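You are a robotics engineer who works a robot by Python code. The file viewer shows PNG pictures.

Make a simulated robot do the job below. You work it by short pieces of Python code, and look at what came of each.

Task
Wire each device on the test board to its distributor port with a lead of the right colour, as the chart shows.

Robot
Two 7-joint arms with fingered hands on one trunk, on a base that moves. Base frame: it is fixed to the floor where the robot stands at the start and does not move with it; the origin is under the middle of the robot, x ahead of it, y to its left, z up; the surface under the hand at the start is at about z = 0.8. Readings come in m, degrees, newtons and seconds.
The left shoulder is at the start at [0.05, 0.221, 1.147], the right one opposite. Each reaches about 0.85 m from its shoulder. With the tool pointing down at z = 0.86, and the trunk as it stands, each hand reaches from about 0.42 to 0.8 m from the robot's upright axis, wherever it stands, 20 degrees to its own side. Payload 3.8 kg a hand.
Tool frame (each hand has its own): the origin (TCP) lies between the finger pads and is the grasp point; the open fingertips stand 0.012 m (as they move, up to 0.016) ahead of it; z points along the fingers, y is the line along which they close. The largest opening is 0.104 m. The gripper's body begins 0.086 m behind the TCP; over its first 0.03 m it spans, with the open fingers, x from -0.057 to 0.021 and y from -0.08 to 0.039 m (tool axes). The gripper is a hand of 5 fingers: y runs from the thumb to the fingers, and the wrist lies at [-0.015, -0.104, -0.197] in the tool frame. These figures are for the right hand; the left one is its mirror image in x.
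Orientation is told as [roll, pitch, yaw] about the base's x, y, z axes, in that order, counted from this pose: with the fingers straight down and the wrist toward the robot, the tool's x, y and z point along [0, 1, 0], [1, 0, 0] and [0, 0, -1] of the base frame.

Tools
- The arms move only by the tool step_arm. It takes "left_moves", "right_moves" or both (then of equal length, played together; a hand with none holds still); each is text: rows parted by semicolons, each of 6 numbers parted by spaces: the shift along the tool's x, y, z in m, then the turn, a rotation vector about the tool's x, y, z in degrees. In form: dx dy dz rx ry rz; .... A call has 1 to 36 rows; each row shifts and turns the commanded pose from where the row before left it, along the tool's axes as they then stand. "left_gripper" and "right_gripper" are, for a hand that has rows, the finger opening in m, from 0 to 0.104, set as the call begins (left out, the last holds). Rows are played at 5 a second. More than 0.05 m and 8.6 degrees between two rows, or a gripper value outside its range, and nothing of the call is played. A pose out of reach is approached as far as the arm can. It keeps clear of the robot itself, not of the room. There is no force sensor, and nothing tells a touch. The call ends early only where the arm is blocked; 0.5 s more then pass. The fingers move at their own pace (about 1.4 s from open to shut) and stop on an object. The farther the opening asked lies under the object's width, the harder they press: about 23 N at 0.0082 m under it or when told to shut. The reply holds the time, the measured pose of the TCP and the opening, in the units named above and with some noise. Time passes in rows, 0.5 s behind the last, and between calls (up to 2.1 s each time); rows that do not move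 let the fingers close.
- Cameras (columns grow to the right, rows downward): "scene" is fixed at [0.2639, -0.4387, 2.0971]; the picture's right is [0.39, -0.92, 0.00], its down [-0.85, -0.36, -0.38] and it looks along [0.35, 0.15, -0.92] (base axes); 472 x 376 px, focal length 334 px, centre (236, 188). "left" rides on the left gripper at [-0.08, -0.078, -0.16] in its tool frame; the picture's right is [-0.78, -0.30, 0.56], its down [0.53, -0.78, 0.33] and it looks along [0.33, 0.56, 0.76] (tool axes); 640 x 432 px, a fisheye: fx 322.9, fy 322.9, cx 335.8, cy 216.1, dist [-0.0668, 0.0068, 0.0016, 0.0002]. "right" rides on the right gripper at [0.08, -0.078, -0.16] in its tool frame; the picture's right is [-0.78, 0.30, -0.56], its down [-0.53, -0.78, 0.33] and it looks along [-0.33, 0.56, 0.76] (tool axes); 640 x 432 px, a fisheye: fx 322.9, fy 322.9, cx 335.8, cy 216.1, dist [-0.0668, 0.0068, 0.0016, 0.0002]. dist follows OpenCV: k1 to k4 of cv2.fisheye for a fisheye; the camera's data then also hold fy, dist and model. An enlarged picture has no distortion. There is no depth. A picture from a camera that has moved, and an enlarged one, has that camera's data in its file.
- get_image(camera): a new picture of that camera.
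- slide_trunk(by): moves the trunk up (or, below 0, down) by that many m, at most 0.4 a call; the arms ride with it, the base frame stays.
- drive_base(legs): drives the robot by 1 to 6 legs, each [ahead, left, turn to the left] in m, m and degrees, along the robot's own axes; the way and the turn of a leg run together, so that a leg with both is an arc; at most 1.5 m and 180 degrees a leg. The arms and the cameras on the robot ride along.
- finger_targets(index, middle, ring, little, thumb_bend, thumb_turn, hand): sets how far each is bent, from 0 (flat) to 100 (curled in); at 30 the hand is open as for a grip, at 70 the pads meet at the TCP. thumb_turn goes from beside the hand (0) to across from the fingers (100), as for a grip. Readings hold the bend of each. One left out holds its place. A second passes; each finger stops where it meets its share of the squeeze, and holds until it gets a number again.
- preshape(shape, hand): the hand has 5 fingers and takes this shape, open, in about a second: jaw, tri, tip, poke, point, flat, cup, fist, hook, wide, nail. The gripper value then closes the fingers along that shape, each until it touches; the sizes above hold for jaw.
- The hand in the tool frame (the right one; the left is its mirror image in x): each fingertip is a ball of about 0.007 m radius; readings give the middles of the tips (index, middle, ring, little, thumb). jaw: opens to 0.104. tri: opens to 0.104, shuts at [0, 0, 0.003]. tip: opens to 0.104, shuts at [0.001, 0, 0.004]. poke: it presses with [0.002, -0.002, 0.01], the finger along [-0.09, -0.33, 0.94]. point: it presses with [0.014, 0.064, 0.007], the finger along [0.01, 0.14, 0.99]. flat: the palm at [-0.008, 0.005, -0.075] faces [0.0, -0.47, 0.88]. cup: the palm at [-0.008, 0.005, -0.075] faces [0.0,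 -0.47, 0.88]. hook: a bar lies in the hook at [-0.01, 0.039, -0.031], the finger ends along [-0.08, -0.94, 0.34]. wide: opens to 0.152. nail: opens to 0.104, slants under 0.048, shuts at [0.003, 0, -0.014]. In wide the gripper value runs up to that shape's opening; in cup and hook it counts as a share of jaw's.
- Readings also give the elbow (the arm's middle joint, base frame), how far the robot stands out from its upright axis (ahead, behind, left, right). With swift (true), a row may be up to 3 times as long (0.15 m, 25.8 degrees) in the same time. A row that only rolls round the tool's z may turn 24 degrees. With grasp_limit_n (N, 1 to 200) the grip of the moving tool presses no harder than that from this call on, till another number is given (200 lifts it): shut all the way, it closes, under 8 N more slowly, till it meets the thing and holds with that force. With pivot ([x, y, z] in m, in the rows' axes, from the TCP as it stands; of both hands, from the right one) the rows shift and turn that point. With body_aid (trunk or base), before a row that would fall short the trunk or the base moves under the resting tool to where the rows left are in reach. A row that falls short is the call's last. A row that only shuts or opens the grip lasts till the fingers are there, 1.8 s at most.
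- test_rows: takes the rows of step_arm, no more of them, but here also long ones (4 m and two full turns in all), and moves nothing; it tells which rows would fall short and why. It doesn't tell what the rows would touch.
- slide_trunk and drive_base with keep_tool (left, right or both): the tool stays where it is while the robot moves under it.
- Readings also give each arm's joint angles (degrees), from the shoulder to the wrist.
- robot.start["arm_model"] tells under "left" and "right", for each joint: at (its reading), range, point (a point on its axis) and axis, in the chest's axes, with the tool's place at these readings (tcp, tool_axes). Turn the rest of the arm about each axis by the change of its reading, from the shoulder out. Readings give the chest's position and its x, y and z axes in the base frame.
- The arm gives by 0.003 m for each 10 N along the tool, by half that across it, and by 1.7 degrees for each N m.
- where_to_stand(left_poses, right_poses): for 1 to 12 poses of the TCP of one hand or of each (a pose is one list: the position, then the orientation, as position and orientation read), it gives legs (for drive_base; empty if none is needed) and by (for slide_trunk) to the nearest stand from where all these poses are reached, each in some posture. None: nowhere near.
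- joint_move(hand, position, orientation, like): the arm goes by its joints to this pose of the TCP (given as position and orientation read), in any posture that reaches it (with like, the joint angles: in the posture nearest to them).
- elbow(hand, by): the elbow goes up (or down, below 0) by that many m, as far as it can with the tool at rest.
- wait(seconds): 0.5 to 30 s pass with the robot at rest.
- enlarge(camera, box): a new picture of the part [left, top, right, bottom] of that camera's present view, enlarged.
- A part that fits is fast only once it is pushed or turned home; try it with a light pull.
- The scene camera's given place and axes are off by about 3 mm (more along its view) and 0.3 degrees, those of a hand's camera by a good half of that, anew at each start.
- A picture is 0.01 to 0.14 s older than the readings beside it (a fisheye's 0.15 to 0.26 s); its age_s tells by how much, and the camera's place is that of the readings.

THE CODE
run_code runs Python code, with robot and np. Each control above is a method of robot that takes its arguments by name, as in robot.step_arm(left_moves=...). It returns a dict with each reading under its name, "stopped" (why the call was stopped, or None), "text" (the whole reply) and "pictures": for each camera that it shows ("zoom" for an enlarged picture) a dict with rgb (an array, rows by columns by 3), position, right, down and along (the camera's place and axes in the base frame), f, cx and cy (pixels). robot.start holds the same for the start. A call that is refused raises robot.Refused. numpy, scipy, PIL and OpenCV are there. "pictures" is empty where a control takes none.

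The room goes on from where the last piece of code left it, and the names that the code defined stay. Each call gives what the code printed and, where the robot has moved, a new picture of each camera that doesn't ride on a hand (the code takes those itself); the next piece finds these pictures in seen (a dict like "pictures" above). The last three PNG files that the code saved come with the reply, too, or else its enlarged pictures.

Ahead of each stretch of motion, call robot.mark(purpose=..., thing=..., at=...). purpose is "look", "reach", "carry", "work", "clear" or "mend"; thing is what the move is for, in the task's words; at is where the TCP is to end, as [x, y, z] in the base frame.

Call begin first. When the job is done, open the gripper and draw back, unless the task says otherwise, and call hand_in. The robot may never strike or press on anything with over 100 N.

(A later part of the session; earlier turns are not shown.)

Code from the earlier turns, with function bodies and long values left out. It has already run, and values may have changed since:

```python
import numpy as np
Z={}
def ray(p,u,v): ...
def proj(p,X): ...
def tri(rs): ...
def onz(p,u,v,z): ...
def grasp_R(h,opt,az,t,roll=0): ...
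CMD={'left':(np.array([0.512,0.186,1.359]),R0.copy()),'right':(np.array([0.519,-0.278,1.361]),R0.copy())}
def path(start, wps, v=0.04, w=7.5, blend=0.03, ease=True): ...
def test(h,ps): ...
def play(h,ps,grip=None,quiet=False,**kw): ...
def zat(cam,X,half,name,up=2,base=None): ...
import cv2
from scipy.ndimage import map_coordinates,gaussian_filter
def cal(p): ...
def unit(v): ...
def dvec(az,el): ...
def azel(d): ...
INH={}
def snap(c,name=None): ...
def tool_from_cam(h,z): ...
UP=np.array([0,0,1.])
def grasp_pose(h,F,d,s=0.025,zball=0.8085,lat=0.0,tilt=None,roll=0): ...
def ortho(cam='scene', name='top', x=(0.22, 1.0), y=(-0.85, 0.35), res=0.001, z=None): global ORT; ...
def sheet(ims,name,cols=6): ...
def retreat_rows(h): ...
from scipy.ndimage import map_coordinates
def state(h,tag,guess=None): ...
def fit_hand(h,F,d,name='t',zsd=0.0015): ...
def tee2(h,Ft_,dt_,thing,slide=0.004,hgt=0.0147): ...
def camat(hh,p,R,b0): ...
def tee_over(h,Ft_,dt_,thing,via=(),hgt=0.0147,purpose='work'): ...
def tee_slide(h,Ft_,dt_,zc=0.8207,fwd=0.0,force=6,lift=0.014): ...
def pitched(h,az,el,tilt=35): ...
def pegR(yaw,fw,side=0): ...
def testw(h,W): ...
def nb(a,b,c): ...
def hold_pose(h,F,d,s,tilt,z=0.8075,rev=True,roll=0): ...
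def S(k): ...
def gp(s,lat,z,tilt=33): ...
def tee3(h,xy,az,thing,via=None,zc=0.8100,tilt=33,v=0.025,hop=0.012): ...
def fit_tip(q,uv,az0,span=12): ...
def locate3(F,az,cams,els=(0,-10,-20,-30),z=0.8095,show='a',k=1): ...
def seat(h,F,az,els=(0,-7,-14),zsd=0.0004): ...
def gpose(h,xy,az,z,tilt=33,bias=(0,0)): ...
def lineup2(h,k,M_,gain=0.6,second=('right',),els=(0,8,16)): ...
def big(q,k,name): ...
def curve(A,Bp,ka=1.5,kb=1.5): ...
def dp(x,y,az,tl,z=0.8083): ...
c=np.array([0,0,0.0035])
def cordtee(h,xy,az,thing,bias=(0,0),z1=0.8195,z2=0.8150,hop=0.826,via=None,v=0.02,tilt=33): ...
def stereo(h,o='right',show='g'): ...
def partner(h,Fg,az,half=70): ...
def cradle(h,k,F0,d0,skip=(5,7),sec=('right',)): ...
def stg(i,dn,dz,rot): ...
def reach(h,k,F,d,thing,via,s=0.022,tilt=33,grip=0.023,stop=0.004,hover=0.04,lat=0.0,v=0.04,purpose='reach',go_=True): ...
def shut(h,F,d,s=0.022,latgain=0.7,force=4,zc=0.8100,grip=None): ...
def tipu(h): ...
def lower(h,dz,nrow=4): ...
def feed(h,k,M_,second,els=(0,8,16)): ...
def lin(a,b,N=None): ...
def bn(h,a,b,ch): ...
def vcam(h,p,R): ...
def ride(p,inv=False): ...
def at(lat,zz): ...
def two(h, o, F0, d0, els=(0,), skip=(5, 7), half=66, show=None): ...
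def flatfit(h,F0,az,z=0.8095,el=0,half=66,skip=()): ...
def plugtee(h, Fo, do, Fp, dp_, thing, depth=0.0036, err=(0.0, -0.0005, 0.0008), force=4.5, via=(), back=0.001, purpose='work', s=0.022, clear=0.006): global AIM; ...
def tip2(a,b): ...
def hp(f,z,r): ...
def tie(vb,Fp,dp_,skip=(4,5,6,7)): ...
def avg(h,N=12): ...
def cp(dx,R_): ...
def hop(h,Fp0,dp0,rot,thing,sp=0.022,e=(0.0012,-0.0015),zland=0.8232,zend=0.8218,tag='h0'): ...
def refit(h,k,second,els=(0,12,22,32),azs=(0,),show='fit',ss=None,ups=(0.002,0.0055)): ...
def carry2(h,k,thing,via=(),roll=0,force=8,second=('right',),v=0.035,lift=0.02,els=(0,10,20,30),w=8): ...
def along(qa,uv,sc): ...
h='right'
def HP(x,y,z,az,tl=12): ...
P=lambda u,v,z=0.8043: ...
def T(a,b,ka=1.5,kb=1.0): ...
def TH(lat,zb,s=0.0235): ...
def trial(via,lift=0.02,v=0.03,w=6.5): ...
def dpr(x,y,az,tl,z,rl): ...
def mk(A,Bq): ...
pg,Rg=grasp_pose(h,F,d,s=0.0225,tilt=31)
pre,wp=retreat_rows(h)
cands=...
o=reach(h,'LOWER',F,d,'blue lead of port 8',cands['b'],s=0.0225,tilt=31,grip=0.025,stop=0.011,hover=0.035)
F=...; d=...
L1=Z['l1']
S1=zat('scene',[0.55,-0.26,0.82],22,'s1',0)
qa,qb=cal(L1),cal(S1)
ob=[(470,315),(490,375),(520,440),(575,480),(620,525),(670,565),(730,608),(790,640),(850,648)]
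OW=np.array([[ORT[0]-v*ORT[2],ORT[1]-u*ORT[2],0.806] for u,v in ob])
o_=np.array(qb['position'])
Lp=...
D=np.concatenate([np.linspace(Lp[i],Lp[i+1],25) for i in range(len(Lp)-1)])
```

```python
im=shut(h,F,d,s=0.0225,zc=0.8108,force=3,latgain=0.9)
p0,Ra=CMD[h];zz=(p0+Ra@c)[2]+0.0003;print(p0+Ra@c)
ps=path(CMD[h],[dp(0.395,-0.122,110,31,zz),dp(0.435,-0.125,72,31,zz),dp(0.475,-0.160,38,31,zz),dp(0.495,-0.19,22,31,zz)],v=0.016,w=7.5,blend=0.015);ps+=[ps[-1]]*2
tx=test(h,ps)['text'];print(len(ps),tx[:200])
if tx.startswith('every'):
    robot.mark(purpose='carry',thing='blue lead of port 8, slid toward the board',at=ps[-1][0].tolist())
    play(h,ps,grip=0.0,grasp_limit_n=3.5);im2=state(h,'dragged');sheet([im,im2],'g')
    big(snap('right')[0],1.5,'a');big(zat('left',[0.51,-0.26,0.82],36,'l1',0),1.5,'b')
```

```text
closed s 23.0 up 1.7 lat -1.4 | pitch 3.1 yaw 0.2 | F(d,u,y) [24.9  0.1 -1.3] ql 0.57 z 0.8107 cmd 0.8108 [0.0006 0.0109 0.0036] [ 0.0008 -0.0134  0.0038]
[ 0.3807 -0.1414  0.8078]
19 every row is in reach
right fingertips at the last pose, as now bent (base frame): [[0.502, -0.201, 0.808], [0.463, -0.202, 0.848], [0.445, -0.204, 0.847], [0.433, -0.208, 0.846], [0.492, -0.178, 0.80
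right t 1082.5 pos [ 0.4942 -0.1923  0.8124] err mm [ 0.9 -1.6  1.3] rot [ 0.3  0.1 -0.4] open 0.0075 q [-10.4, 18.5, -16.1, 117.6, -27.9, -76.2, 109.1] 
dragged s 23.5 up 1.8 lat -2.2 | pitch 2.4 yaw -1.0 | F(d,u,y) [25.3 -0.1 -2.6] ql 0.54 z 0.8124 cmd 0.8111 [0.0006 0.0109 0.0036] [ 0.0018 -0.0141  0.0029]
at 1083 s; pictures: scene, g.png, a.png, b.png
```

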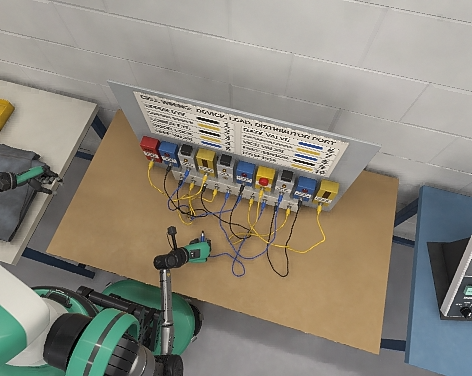

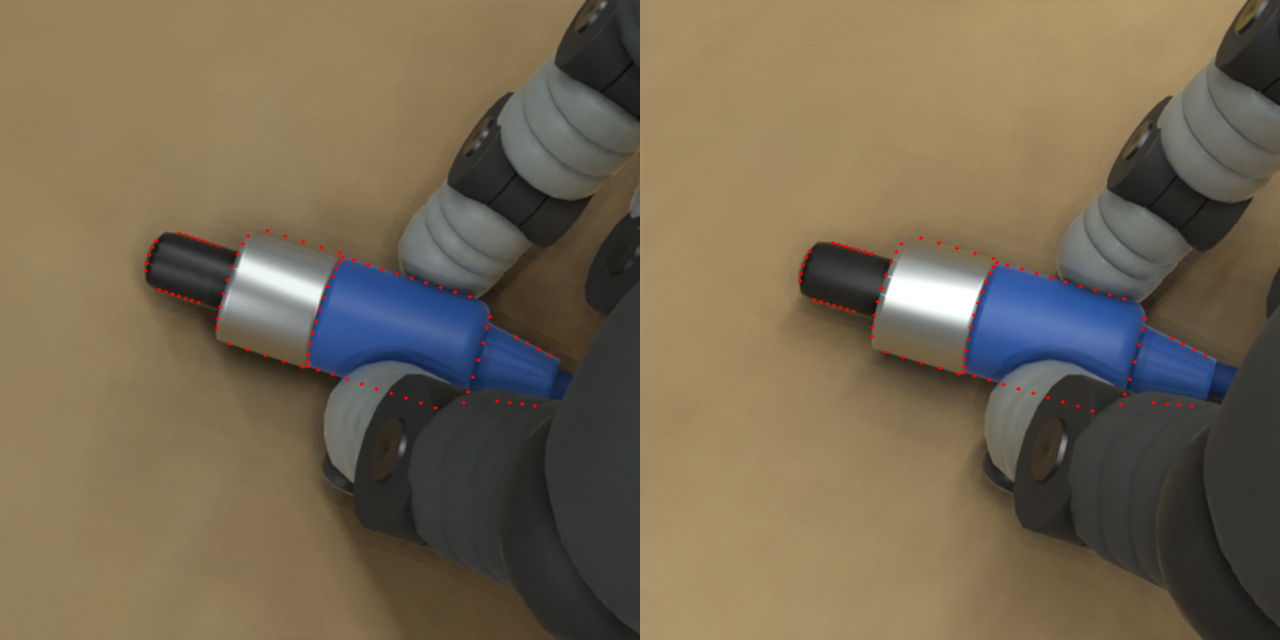

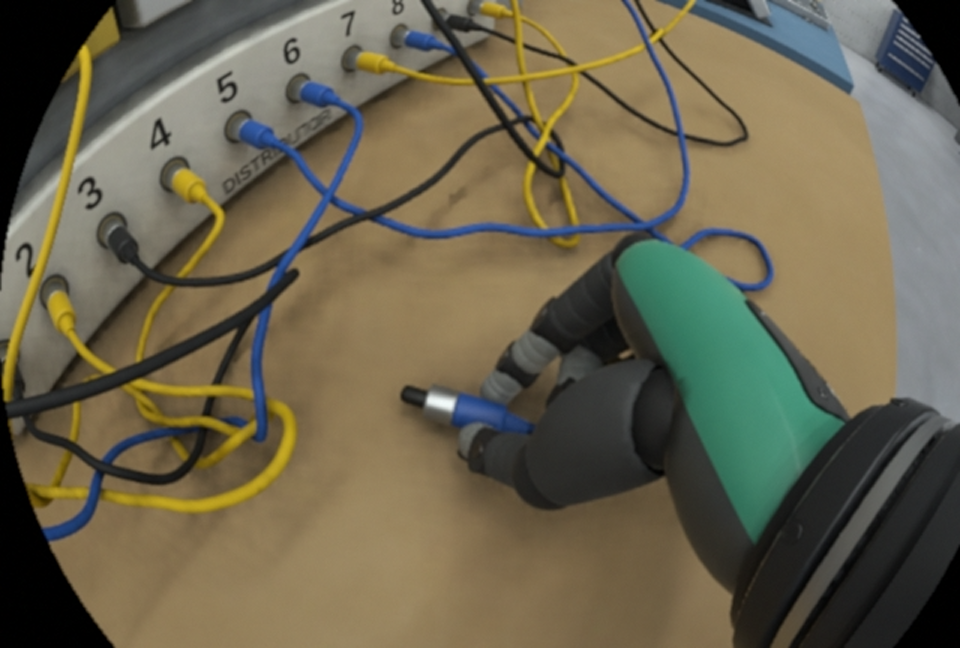

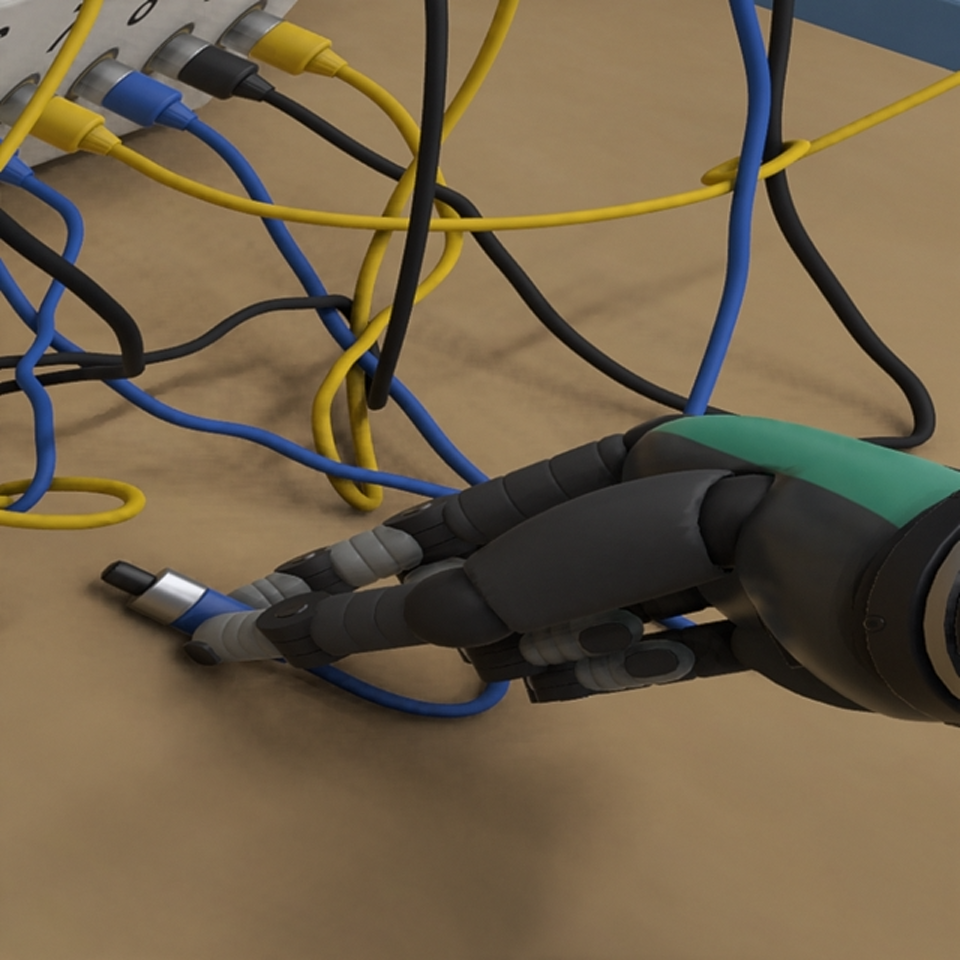

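```python
R1=zat('right',[0.55,-0.255,0.82],75,'r1',0);L1=zat('left',[0.55,-0.255,0.82],20,'l1',0)
sheet([cv2.resize(R1['rgb'],None,fx=1.4,fy=1.4),cv2.resize(L1['rgb'],None,fx=1.4,fy=1.4)],'a',2)
ortho('scene','top',x=(0.35,0.70),y=(-0.45,-0.08),res=0.0004)
def bluemask(q):
    a=q['rgb'].astype(float);return np.clip((a[...,2]-a[...,0]-10)/30,0,1)
S1=zat('scene',[0.55,-0.255,0.82],16,'s1',0)
Q=[cal(R1),cal(L1),cal(S1)];from scipy.ndimage import distance_transform_edt as edt
DT=[gaussian_filter(edt(bluemask(q)>0.5)-edt(bluemask(q)<=0.5),1.5) for q in Q]
def cordpt(X0,dirn,use=(0,1,2)):
    e1=unit(np.cross(dirn,UP));best=None
    A_,Z_=np.meshgrid(np.arange(-0.012,0.012,0.0003),np.arange(-0.018,0.018,0.0003));P_=X0+A_.reshape(-1,1)*e1+Z_.reshape(-1,1)*UP;sc=0
    for i in use:
        uv=proj(Q[i],P_);m=np.linalg.norm(X0-Q[i]['position'])/Q[i]['f']*1e3
        sc=sc+map_coordinates(DT[i],[uv[:,1],uv[:,0]],order=1,mode='nearest')*m
    return P_[np.argmax(sc)],sc.max()
for X0 in [(0.569,-0.231,0.825),(0.5545,-0.252,0.821),(0.546,-0.261,0.819),(0.538,-0.269,0.817)]:
    print([np.round(cordpt(np.array(X0),dvec(np.radians(50),0),u)[0],4) for u in((0,1),(0,2),(1,2),(0,1,2))])
```

```text
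[array([ 0.5773, -0.2379,  0.8229]), array([ 0.5724, -0.2339,  0.8289]), array([ 0.5727, -0.2341,  0.8253]), array([ 0.5731, -0.2345,  0.8253])]
[array([ 0.5621, -0.2584,  0.8207]), array([ 0.5591, -0.2559,  0.8246]), array([ 0.5593, -0.256 ,  0.8225]), array([ 0.5593, -0.256 ,  0.8228])]
[array([ 0.5552, -0.2687,  0.8187]), array([ 0.5515, -0.2656,  0.8235]), array([ 0.5515, -0.2656,  0.8202]), array([ 0.552 , -0.266 ,  0.8202])]
[array([ 0.5472, -0.2767,  0.8161]), array([ 0.5431, -0.2732,  0.8212]), array([ 0.5431, -0.2732,  0.8179]), array([ 0.5435, -0.2736,  0.8179])]
at 1083 s; pictures: a.png, top.png
```

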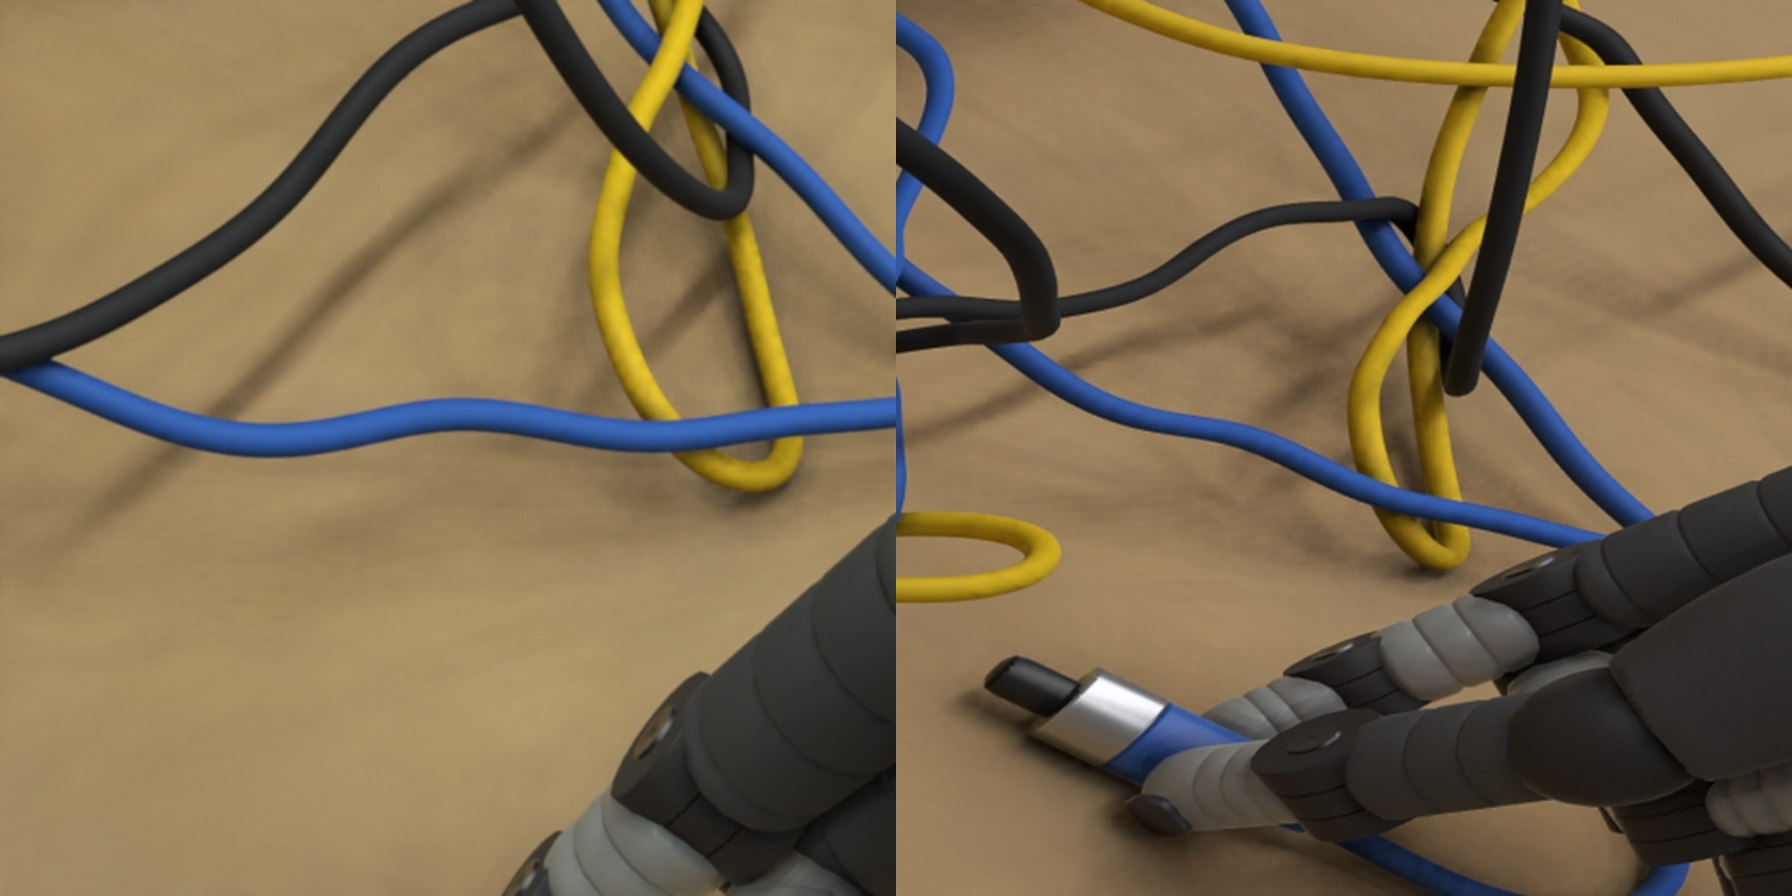

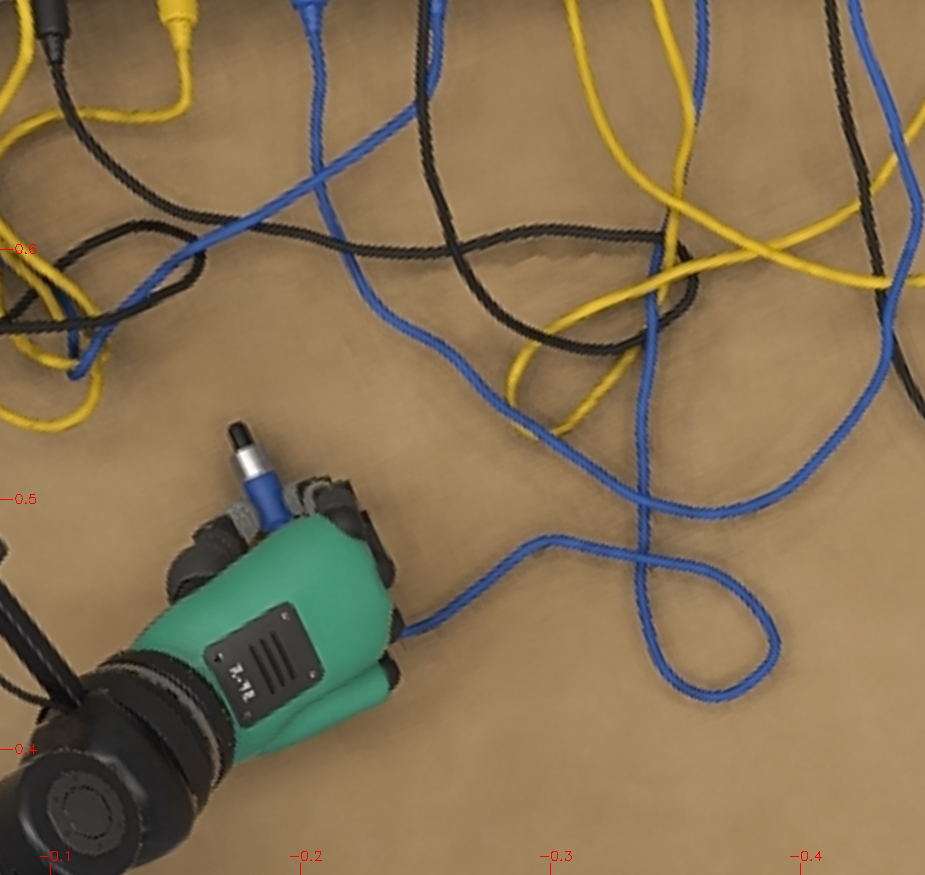

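```python
ps=path(CMD[h],[dp(0.523,-0.232,17,31,zz)],v=0.012,w=5,ease=False);ps+=[ps[-1]]*2
tx=test(h,ps)['text'];print(len(ps),tx[:30])
if tx.startswith('every'):
    robot.mark(purpose='carry',thing='blue lead of port 8, slid up to the rest cord',at=ps[-1][0].tolist())
    play(h,ps,grip=0.0,grasp_limit_n=3.0);im2=state(h,'dragged')
R1=zat('right',[0.55,-0.25,0.82],85,'r1',0);L1=zat('left',[0.55,-0.25,0.82],20,'l1',0);S1=zat('scene',[0.555,-0.255,0.82],14,'s1',0)
Q=[cal(R1),cal(L1),cal(S1)];DT=[gaussian_filter(edt(bluemask(q)>0.5)-edt(bluemask(q)<=0.5),1.5) for q in Q]
pts=[]
for X0 in [(0.573,-0.234,0.826),(0.565,-0.246,0.824),(0.559,-0.256,0.823),(0.552,-0.266,0.821)]:
    o_=[cordpt(np.array(X0),dvec(np.radians(52),0),u)[0] for u in((0,1),(0,2),(1,2))];print([np.round(x,4) for x in o_]);pts+=o_
ims=[]
for q in Q:
    im=cv2.resize(q['rgb'],None,fx=640/q['rgb'].shape[0],fy=640/q['rgb'].shape[0]).copy()
    for u,v in proj(q,np.array(pts))*640/q['rgb'].shape[0]:cv2.circle(im,(int(u),int(v)),2,(255,0,0),-1)
    ims.append(im[:,:640] if im.shape[1]==640 else im[:,80:720])
sheet(ims,'a',3)
```

```text
7 every row is in reach
right fi
right t 1084.1 pos [ 0.5214 -0.2344  0.8117] err mm [ 0.1 -1.9  0.6] rot [ 0.2 -0.2 -0.2] open 0.0093 q [-6.5, 18.3, -11.2, 112.8, -25.4, -75.8, 108.7] 
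dragged s 23.6 up 2.2 lat -3.1 | pitch 2.7 yaw 0.7 | F(d,u,y) [25.5  0.4 -2.8] ql 0.54 z 0.8117 cmd 0.8111 [0.0011 0.0097 0.0043] [ 0.0018 -0.0141  0.0029]
[array([ 0.5794, -0.239 ,  0.8251]), array([ 0.5758, -0.2362,  0.8311]), array([ 0.5758, -0.2362,  0.8269])]
[array([ 0.5688, -0.249 ,  0.8237]), array([ 0.5669, -0.2475,  0.827 ]), array([ 0.5669, -0.2475,  0.8249])]
[array([ 0.563 , -0.2591,  0.823 ]), array([ 0.5618, -0.2582,  0.8254]), array([ 0.5621, -0.2584,  0.8236])]
[array([ 0.5574, -0.2702,  0.8204]), array([ 0.5551, -0.2684,  0.8246]), array([ 0.5553, -0.2686,  0.8216])]
at 1084 s; pictures: scene, a.png
```

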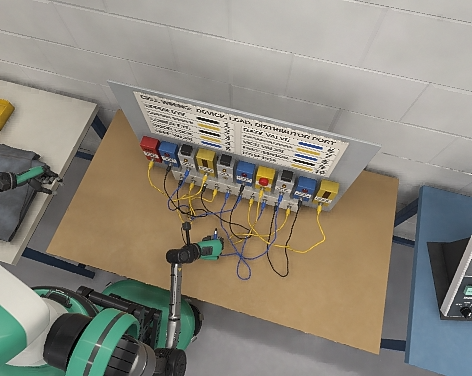

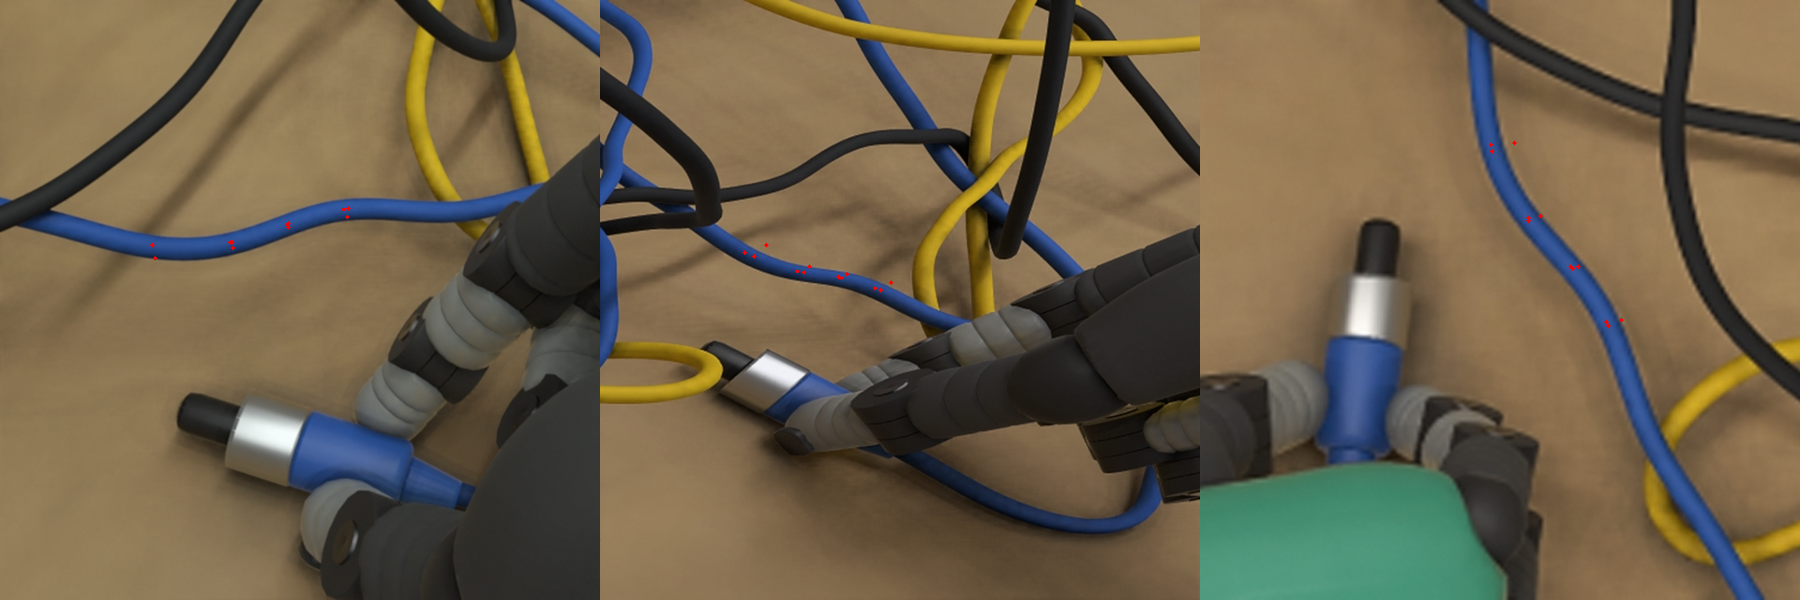

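```python
p0,Ra=CMD[h];pc,Rc=tool_from_cam(h,Z['r1']);off=pc-p0;print(off)
azt=19;Rg=grasp_R(h,'B',azt,31,0);Gt=np.array([0.0012,-0.0022,0.0036]);X=np.array([0.5556,-0.2686,0.0]);dd=dvec(np.radians(azt),0)
tc=X+0.0029*dd-Rg@Gt-off
def hp(f,z):return np.r_[(p0+f*(tc-p0))[:2],z],(Ra if f<0.3 else Rg)
ps=[hp(0.08,0.833),hp(0.55,0.8435),hp(1.0,0.8425),hp(1,0.8345),hp(1,0.824),hp(1,0.8165),hp(1,0.8142)]
tx=test(h,ps)['text'];print(tc-p0,tx[:30])
if tx.startswith('every'):
    robot.mark(purpose='work',thing='blue lead of port 8, rested on a cord to grip it deeper',at=ps[-1][0].tolist())
    r=play(h,ps,grip=0.0,grasp_limit_n=3.0);im=state(h,'rest');print('tips u %.1f'%(tipu(h)*1e3))
    sheet([im,zat('left',[0.555,-0.265,0.815],14,'l1',0)['rgb']],'g')
```

```text
[ 0.0021 -0.0014  0.0015]
[ 0.0329 -0.0368 -0.8101] every row is in reach
right fi
right t 1085.9 pos [ 0.5556 -0.2696  0.8156] err mm [ 1.4 -0.3  1.4] rot [ 0.3 -0.1 -0.3] open 0.0091 q [-2.5, 22.3, -7.5, 107.8, -18.0, -71.6, 104.8] 
rest s 23.0 up 2.0 lat -2.7 | pitch 8.1 yaw -5.6 | F(d,u,y) [24.1  2.4 -5. ] ql 0.56 z 0.8156 cmd 0.8142 [0.0011 0.0097 0.0043] [-0.0003 -0.0134  0.0032]
tips u 0.0
at 1086 s; pictures: scene, g.png
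```

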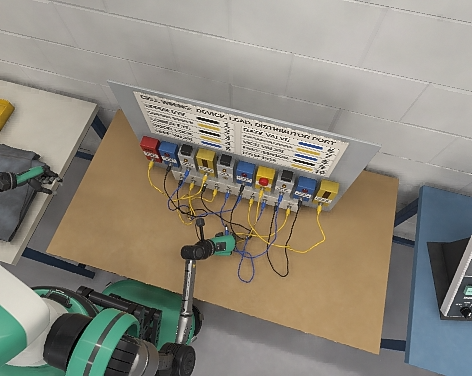

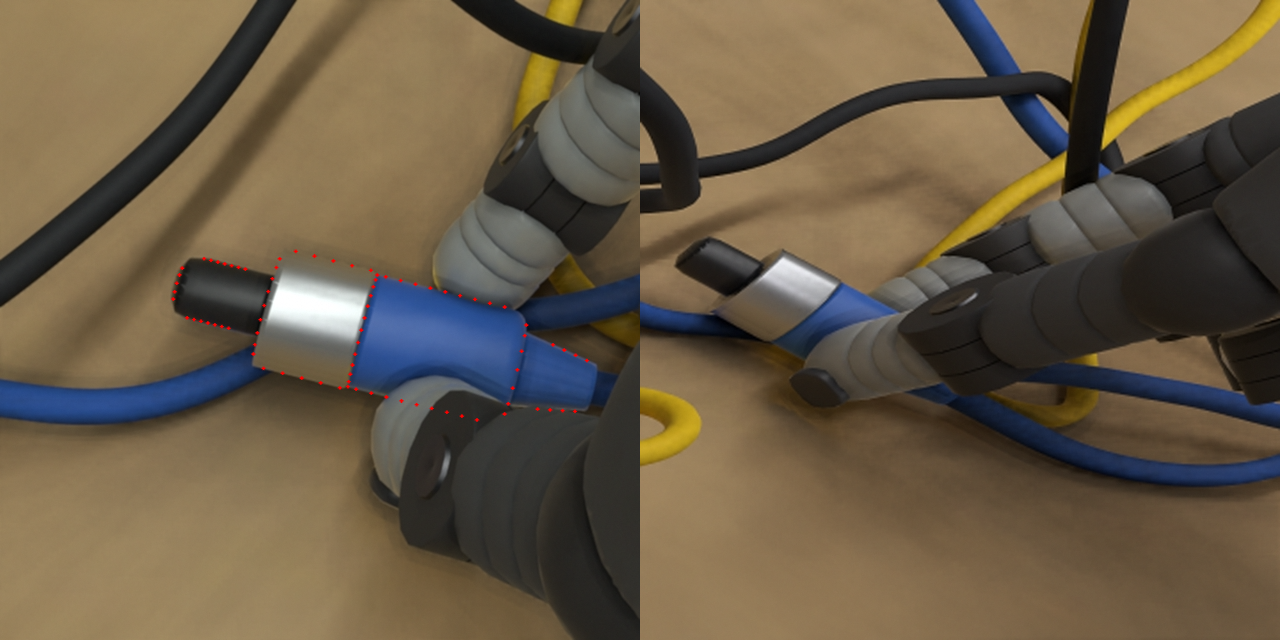

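```python
q=cal(Z['h0']);pc,Rc=tool_from_cam(h,Z['h0']);Fw=pc+Rc@INH[h][0];dw=Rc@INH[h][1];print(Fw,azel(dw),Fw-0.023*dw,pc)
dh=unit(np.r_[dw[:2],0]);lft=np.array([-dh[1],dh[0],0])
for zc_ in (0.8045,0.807):
    print(zc_,[np.round([(Fw-onz(q,u,v,zc_))@dh*1e3,(onz(q,u,v,zc_)-Fw)@lft*1e3],1) for u,v in [(100,405),(180,390),(245,363),(545,312),(600,300),(635,292)]])
R1=zat('right',[0.56,-0.26,0.81],60,'r1',0);L1=Z['l1'];Q=[cal(R1),cal(L1)];DT=[gaussian_filter(edt(bluemask(q)>0.5)-edt(bluemask(q)<=0.5),1.5) for q in Q]
big(zat('left',[0.565,-0.265,0.81],9,'l2',0),1.5,'b');big(zat('scene',[0.565,-0.262,0.81],9,'s1',0),2,'a')
```

```text
[ 0.5768 -0.258   0.8145] [24.4  4.3] [ 0.5559 -0.2675  0.8128] [ 0.5555 -0.2705  0.8137]
0.8045 [array([-18.4,  13.5]), array([-9.4,  9.3]), array([-2.5,  4. ]), array([ 33.9, -12. ]), array([ 40.8, -15.4]), array([ 45.2, -17.7])]
0.807 [array([-17.7,  14.3]), array([-8.8, 10.2]), array([-2. ,  4.9]), array([ 33.9, -10.8]), array([ 40.7, -14.2]), array([ 45. , -16.5])]
at 1086 s; pictures: b.png, a.png
```

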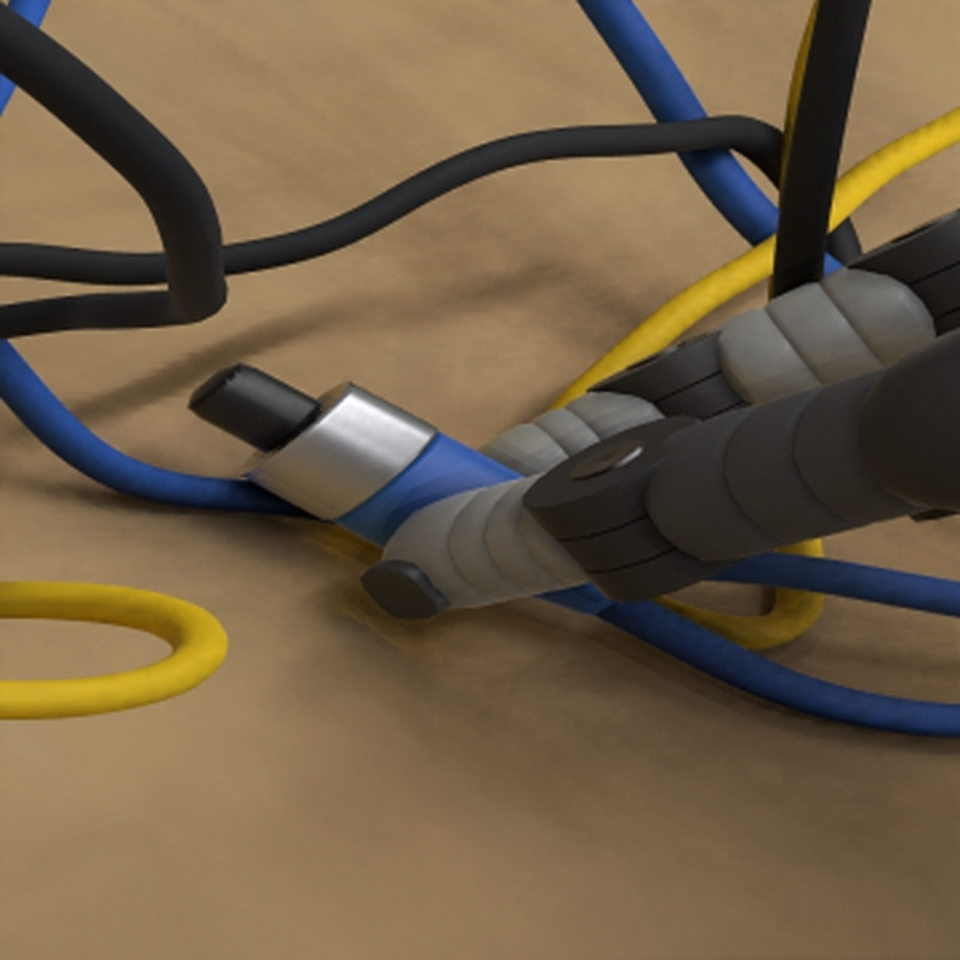

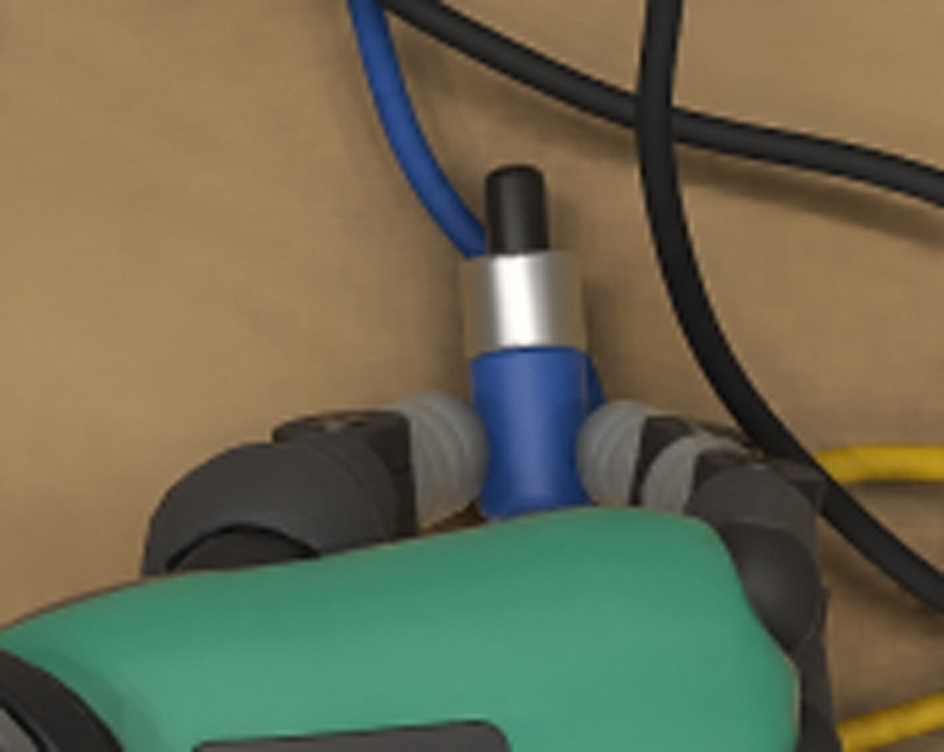

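```python
ortho('scene','top',x=(0.3,0.72),y=(-0.6,-0.08),res=0.00045);big(zat('left',[0.48,-0.36,0.81],36,'l1',0),1.5,'b')
```

```text
at 1086 s; pictures: top.png, b.png
```

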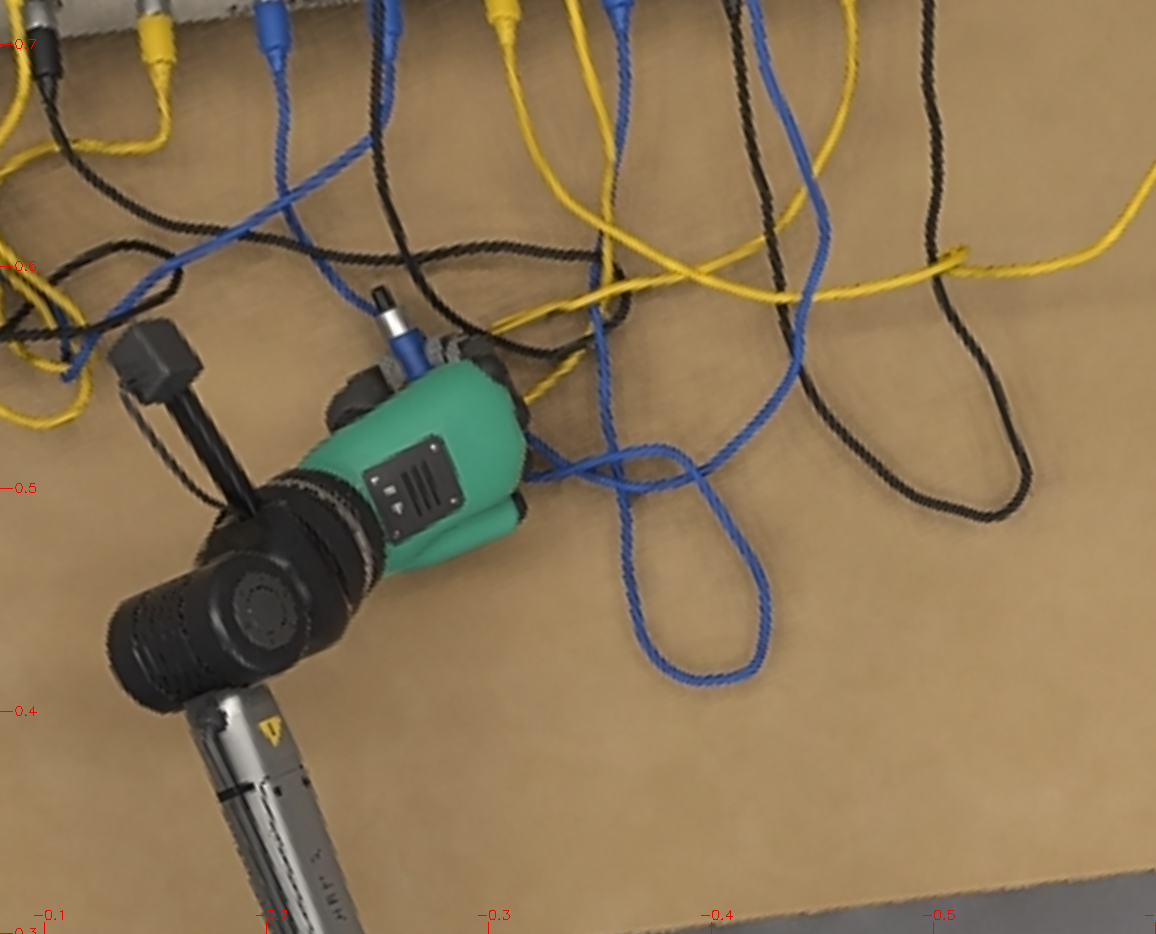

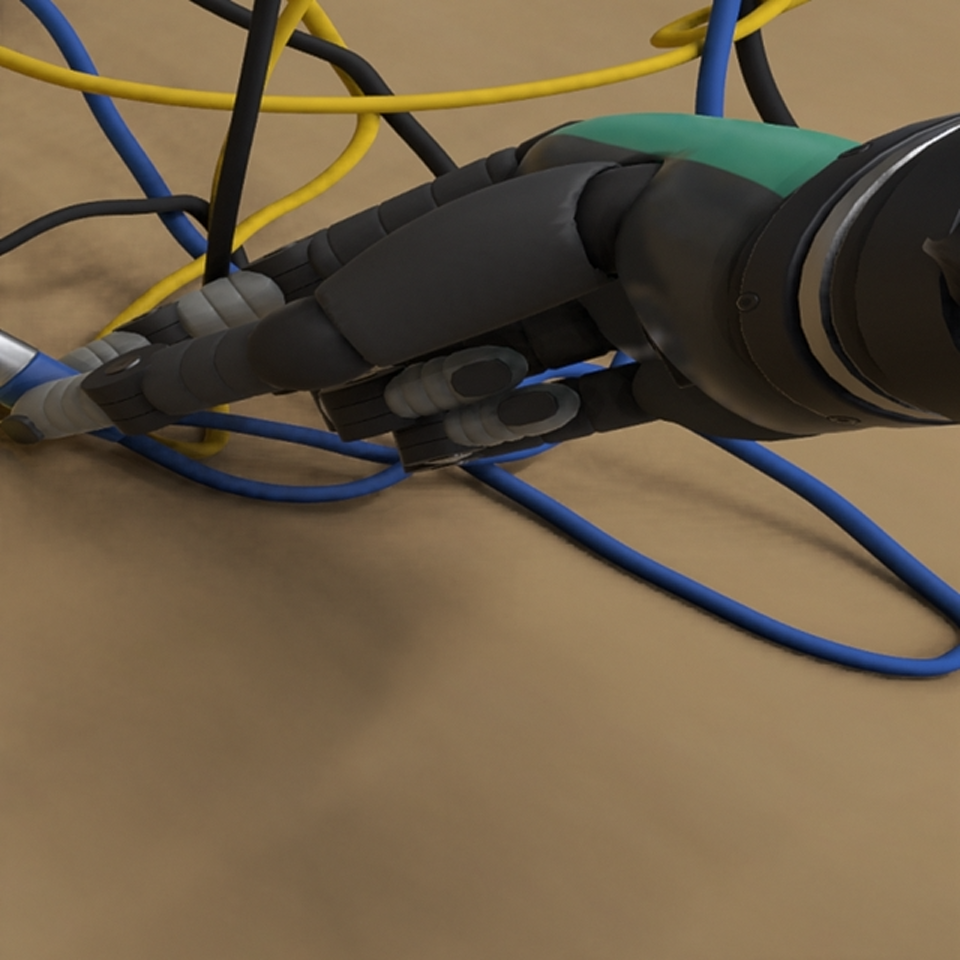

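```python
p0,Ra=CMD[h];dv_=0.0105*dvec(np.radians(-44),0)
ps=[(p0+dv_*f+0.0006*UP*f,Ra) for f in (0.33,0.67,1,1)]
robot.mark(purpose='mend',thing='blue lead of port 8, slid across the rest cord',at=ps[-1][0].tolist())
r=play(h,ps,grip=0.0,grasp_limit_n=3.0);im=state(h,'rest');print('tips u %.1f'%(tipu(h)*1e3))
sheet([im,cv2.resize(zat('scene',[0.57,-0.27,0.81],9,'s1',0)['rgb'],None,fx=640/376,fy=640/376)[:,80:720]],'g')
```

```text
right t 1086.9 pos [ 0.5621 -0.279   0.8157] err mm [ 0.4 -2.4  0.9] rot [ 0.3  0.  -0.2] open 0.0091 q [-1.4, 22.8, -6.8, 106.2, -16.8, -70.8, 103.9] 
rest s 22.9 up 1.3 lat -2.7 | pitch 8.0 yaw -7.4 | F(d,u,y) [24.   1.6 -5.7] ql 0.56 z 0.8157 cmd 0.8148 [0.0011 0.0097 0.0043] [-0.0014 -0.0144  0.0028]
tips u -0.1
at 1087 s; pictures: scene, g.png
```

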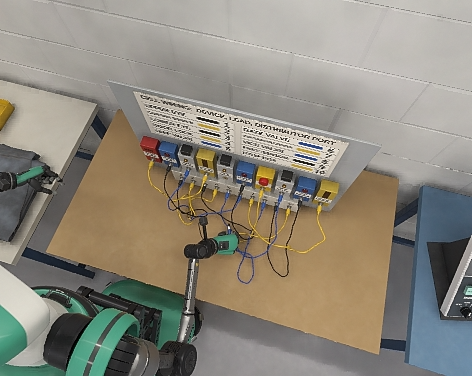

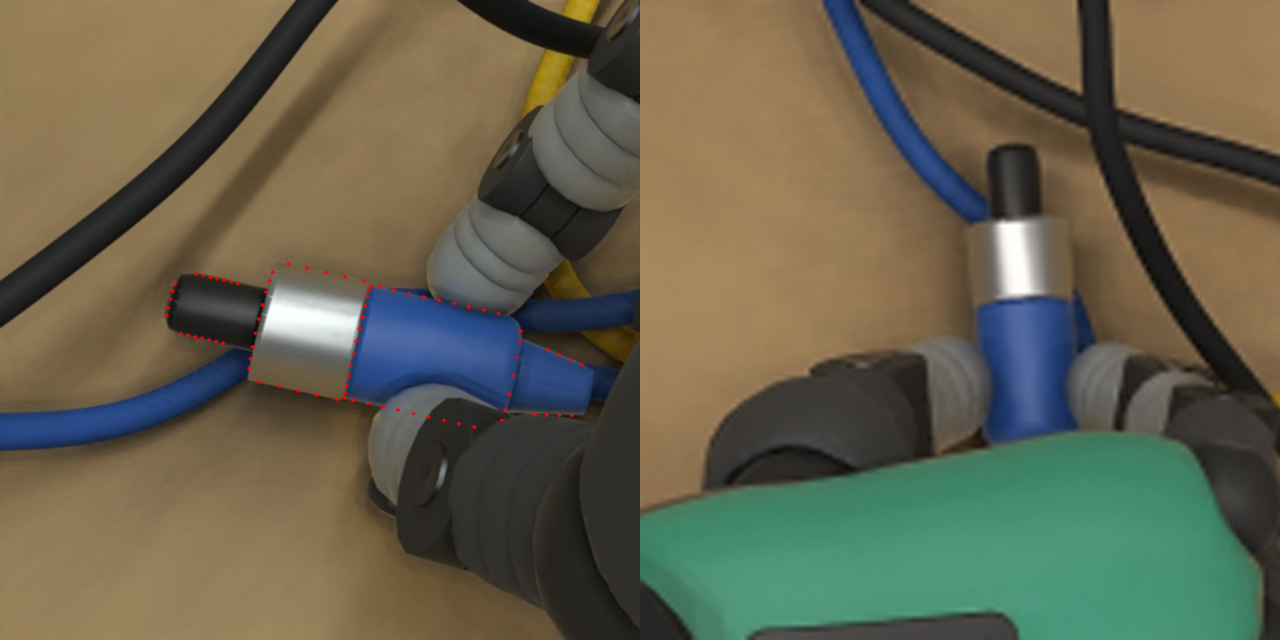

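```python
p0,Ra=CMD[h];g0=p0+Ra@c;print(g0);x0,y0=g0[:2]
ps=[dp(x0-0.003,y0,20,31,0.832),dp(x0-0.030,y0-0.003,26,31,0.8415),dp(x0-0.068,y0-0.010,33,31,0.833),dp(0.476,-0.294,38,31,0.817),dp(0.470,-0.296,40,31,0.8085),dp(0.469,-0.2965,40,31,0.8078),dp(0.469,-0.2965,40,31,0.8078)]
tx=test(h,ps)['text'];print(tx[:30])
if tx.startswith('every'):
    robot.mark(purpose='mend',thing='blue lead of port 8, back on the free table',at=ps[-1][0].tolist())
    r=play(h,ps,grip=0.0,grasp_limit_n=3.0);im=state(h,'landed');sheet([im],'g')
    ortho('scene','top',x=(0.3,0.72),y=(-0.6,-0.08),res=0.00045);big(snap('right')[0],1.5,'a')
```

```text
[ 0.5634 -0.276   0.8118]
every row is in reach
right fi
right t 1088.4 pos [ 0.4694 -0.2992  0.8122] err mm [ 1.8 -1.5  1.4] rot [ 0.1 -0.3  0.2] open 0.0091 q [-29.8, 36.2, 6.3, 121.3, 0.8, -49.4, 92.7] 
landed s 23.1 up 2.0 lat -2.6 | pitch 2.2 yaw -6.2 | F(d,u,y) [24.6 -0.  -5.1] ql 0.61 z 0.8122 cmd 0.8108 [0.0006 0.0115 0.0041] [ 0.0016 -0.0137  0.0026]
at 1088 s; pictures: scene, g.png, top.png, a.png
```

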